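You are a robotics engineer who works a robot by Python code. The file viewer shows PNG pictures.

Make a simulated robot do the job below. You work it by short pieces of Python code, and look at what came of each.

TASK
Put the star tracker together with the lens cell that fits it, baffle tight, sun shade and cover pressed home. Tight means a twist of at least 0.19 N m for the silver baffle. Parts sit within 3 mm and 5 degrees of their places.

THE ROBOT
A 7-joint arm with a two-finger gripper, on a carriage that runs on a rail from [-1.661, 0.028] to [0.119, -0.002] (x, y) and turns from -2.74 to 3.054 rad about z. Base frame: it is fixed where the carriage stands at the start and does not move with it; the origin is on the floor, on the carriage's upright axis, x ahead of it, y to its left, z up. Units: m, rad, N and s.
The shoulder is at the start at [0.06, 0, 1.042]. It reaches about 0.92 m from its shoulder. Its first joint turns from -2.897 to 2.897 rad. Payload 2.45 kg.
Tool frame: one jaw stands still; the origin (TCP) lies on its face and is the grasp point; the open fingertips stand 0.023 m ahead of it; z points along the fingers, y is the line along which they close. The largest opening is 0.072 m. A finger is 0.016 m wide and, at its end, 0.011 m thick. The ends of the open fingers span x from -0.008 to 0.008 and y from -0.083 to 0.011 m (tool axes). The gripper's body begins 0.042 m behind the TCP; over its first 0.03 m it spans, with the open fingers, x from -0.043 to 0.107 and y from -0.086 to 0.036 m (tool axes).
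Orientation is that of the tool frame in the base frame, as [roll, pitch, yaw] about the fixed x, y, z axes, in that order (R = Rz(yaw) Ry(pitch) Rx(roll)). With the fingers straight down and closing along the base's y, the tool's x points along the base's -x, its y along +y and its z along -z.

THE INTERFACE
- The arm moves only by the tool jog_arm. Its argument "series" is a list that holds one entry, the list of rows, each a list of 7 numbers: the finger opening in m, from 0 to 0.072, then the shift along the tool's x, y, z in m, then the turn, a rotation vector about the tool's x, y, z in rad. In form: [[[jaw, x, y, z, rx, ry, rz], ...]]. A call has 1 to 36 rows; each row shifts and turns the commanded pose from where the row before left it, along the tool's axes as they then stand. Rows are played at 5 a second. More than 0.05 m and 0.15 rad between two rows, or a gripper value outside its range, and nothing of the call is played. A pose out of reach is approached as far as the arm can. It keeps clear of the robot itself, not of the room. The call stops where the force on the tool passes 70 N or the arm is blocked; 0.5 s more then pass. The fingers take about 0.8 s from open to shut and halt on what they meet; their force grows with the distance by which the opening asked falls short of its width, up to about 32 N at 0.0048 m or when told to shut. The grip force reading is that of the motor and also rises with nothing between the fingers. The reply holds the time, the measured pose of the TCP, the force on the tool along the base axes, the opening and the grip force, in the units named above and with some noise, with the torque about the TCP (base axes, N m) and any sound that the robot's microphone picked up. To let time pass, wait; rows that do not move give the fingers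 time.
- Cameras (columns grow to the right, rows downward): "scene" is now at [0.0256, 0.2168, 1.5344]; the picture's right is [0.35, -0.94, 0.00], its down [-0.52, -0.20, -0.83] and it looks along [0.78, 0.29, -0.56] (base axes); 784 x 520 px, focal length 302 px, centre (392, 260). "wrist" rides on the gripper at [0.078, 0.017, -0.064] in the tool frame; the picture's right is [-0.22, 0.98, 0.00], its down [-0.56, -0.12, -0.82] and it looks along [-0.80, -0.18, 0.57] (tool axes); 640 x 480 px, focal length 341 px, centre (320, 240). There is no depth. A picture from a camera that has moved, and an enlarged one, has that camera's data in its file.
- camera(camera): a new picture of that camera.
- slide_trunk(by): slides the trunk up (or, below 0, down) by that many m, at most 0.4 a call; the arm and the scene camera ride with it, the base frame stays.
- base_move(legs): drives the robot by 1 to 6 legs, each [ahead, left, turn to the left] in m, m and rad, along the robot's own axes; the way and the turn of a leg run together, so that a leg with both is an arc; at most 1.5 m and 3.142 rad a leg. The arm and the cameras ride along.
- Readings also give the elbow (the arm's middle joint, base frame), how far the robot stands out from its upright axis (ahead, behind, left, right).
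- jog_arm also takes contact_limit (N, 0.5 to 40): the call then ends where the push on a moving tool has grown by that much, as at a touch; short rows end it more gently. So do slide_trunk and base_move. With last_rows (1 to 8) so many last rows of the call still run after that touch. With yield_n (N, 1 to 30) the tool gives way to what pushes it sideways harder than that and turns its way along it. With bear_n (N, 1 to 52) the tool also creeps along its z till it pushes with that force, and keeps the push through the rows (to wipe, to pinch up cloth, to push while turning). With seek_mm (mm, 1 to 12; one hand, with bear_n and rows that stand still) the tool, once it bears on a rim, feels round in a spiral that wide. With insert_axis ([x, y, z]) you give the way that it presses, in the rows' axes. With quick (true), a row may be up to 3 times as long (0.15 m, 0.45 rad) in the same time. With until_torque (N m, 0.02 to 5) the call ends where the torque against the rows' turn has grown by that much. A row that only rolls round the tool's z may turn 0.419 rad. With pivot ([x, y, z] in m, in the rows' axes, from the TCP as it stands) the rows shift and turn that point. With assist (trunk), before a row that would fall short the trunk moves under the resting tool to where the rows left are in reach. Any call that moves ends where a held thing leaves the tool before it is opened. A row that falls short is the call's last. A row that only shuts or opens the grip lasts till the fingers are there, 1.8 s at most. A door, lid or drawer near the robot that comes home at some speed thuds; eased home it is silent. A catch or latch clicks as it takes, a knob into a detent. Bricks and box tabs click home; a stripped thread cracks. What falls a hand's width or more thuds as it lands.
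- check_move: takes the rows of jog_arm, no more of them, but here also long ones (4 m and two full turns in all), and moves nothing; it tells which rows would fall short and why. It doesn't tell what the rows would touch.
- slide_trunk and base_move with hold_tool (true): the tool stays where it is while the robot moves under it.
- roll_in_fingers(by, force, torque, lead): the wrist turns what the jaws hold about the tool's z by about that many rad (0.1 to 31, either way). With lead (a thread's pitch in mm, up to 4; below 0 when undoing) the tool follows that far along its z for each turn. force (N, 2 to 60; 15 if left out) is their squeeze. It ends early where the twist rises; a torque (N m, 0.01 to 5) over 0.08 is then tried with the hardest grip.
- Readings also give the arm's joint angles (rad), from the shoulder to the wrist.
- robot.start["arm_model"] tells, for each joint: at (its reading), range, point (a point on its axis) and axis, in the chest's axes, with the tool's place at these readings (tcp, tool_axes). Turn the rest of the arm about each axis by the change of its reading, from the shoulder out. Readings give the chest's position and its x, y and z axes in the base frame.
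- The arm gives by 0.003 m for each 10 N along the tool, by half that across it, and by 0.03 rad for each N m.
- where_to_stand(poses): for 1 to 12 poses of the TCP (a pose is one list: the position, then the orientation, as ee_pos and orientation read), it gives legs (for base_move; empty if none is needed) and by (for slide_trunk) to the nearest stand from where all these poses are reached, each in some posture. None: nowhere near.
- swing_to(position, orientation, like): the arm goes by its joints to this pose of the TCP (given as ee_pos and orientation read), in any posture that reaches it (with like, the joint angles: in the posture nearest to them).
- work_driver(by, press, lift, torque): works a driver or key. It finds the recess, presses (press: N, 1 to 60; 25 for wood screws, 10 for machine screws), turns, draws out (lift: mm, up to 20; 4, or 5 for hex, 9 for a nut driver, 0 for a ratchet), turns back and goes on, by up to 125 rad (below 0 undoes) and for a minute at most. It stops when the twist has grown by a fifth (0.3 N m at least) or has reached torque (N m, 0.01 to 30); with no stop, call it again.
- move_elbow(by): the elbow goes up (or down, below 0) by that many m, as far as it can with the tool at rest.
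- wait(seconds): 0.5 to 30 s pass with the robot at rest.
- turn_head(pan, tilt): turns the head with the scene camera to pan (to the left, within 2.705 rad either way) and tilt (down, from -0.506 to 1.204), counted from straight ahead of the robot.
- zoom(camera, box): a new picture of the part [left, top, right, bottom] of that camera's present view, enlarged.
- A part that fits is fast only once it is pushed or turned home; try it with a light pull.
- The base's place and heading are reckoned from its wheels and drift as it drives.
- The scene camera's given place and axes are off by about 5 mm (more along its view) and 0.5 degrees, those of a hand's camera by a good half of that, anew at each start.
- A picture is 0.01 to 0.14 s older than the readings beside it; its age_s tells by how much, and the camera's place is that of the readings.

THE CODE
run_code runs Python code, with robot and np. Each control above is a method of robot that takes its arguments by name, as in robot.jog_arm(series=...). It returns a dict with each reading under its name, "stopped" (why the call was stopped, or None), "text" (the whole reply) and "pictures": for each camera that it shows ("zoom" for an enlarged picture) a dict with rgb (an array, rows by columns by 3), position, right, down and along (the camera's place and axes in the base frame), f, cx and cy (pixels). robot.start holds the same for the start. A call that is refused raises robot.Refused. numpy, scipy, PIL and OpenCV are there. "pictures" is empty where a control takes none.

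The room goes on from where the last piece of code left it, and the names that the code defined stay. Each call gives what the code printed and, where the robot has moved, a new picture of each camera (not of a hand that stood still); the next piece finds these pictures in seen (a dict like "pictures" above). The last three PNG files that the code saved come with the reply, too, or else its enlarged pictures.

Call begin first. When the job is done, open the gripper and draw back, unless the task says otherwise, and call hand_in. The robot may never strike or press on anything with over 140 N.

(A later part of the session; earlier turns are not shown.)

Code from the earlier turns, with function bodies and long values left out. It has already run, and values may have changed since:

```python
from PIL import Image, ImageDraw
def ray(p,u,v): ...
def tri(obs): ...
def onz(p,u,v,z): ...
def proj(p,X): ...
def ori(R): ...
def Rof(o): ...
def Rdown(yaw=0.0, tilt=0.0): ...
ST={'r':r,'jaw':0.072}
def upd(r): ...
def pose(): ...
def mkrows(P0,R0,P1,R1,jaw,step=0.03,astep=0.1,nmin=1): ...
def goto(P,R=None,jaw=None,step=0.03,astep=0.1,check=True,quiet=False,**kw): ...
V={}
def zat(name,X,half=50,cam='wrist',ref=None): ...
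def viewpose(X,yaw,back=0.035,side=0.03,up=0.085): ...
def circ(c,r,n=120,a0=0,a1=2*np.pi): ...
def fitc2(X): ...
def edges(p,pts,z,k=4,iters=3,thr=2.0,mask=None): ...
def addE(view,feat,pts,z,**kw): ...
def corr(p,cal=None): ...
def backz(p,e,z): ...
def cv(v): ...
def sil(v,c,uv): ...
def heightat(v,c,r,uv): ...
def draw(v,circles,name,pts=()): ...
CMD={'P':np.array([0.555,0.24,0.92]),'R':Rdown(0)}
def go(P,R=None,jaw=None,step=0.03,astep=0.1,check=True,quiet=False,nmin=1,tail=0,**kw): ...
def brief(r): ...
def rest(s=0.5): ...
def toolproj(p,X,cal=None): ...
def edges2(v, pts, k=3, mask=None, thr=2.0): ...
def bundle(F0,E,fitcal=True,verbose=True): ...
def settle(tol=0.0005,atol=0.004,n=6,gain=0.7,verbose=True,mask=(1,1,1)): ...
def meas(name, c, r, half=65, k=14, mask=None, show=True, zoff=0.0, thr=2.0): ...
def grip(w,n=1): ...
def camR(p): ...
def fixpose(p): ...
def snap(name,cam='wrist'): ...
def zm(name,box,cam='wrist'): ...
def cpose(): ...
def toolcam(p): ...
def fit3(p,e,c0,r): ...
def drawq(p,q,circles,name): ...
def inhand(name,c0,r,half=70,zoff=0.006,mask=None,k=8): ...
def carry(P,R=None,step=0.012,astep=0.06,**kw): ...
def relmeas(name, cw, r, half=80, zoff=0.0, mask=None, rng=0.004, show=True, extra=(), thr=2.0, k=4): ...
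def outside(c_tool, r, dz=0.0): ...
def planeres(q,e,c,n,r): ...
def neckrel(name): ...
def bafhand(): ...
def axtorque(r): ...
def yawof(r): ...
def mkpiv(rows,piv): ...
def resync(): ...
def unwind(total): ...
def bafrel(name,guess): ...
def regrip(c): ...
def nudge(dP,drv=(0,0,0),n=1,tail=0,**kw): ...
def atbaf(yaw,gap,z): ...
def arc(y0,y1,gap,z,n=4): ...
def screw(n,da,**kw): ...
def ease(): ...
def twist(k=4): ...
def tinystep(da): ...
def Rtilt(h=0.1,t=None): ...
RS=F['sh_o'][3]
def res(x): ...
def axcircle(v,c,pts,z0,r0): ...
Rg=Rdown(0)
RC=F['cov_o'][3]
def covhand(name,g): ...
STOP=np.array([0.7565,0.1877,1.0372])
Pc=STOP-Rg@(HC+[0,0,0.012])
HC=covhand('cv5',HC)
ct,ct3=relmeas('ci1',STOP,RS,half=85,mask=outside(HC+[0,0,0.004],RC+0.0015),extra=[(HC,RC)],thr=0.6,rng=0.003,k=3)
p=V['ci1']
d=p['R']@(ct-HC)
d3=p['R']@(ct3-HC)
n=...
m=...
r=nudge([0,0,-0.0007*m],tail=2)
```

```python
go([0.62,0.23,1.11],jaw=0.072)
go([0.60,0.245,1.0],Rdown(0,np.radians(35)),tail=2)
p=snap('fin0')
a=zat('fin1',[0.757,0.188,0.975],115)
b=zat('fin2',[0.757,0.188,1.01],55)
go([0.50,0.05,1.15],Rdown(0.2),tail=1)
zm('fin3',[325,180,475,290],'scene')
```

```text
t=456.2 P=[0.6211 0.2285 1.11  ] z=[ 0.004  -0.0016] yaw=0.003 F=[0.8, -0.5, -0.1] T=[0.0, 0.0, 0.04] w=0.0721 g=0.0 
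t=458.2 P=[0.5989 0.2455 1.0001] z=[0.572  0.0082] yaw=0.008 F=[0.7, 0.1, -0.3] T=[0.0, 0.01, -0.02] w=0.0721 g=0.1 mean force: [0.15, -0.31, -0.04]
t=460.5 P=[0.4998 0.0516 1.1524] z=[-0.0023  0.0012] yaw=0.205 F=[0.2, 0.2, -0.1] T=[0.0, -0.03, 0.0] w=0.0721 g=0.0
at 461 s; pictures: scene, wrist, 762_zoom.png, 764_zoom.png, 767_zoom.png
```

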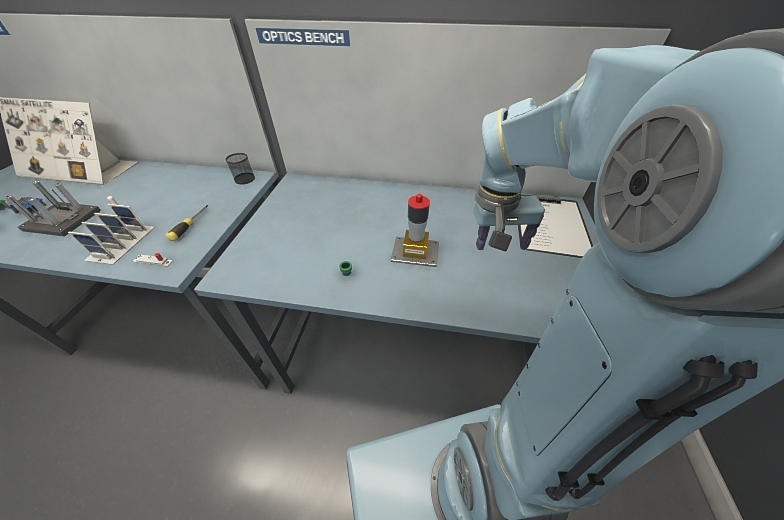

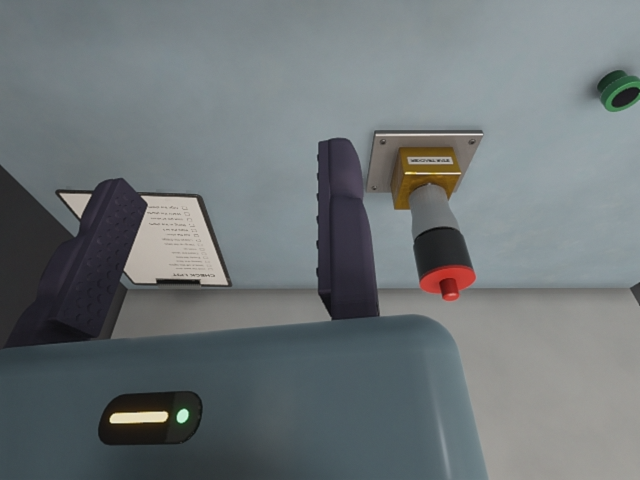

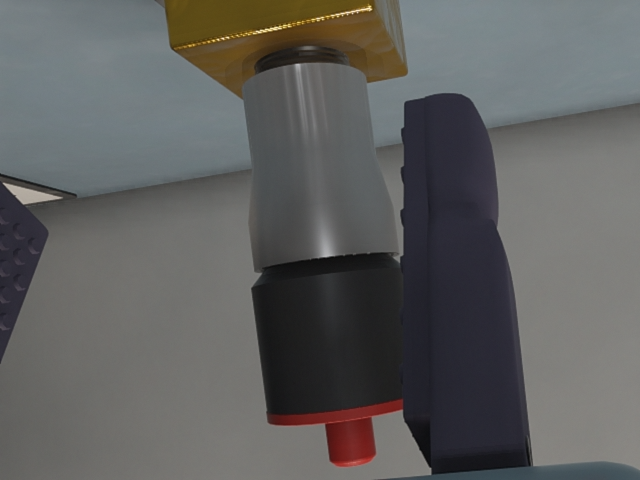

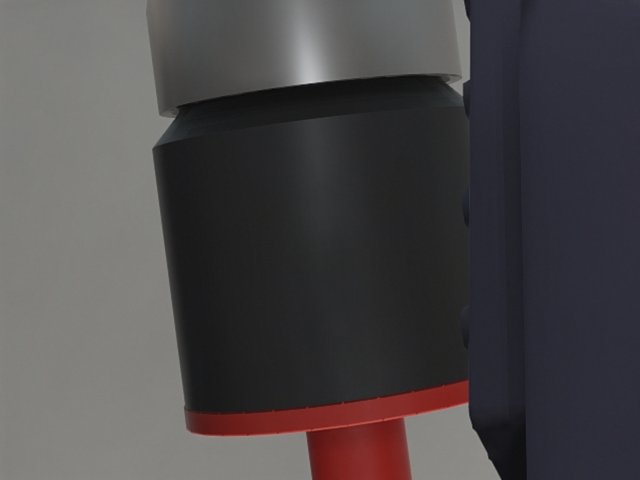

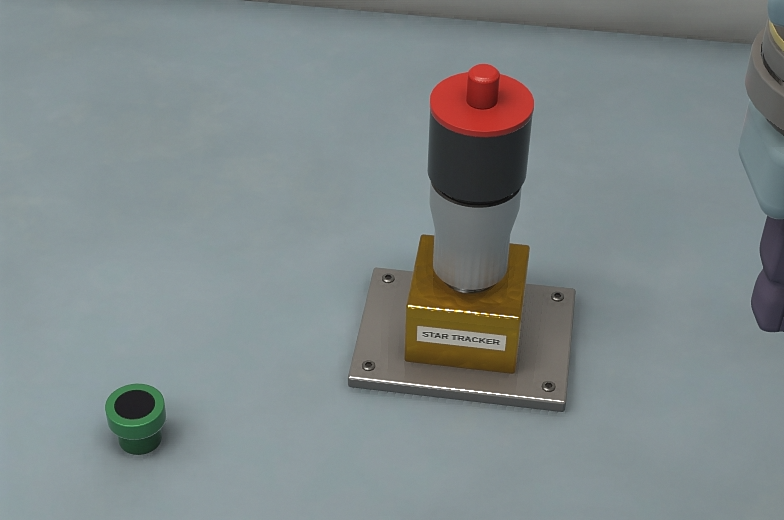

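Request:
hand_in()

```text
Handed in.
```

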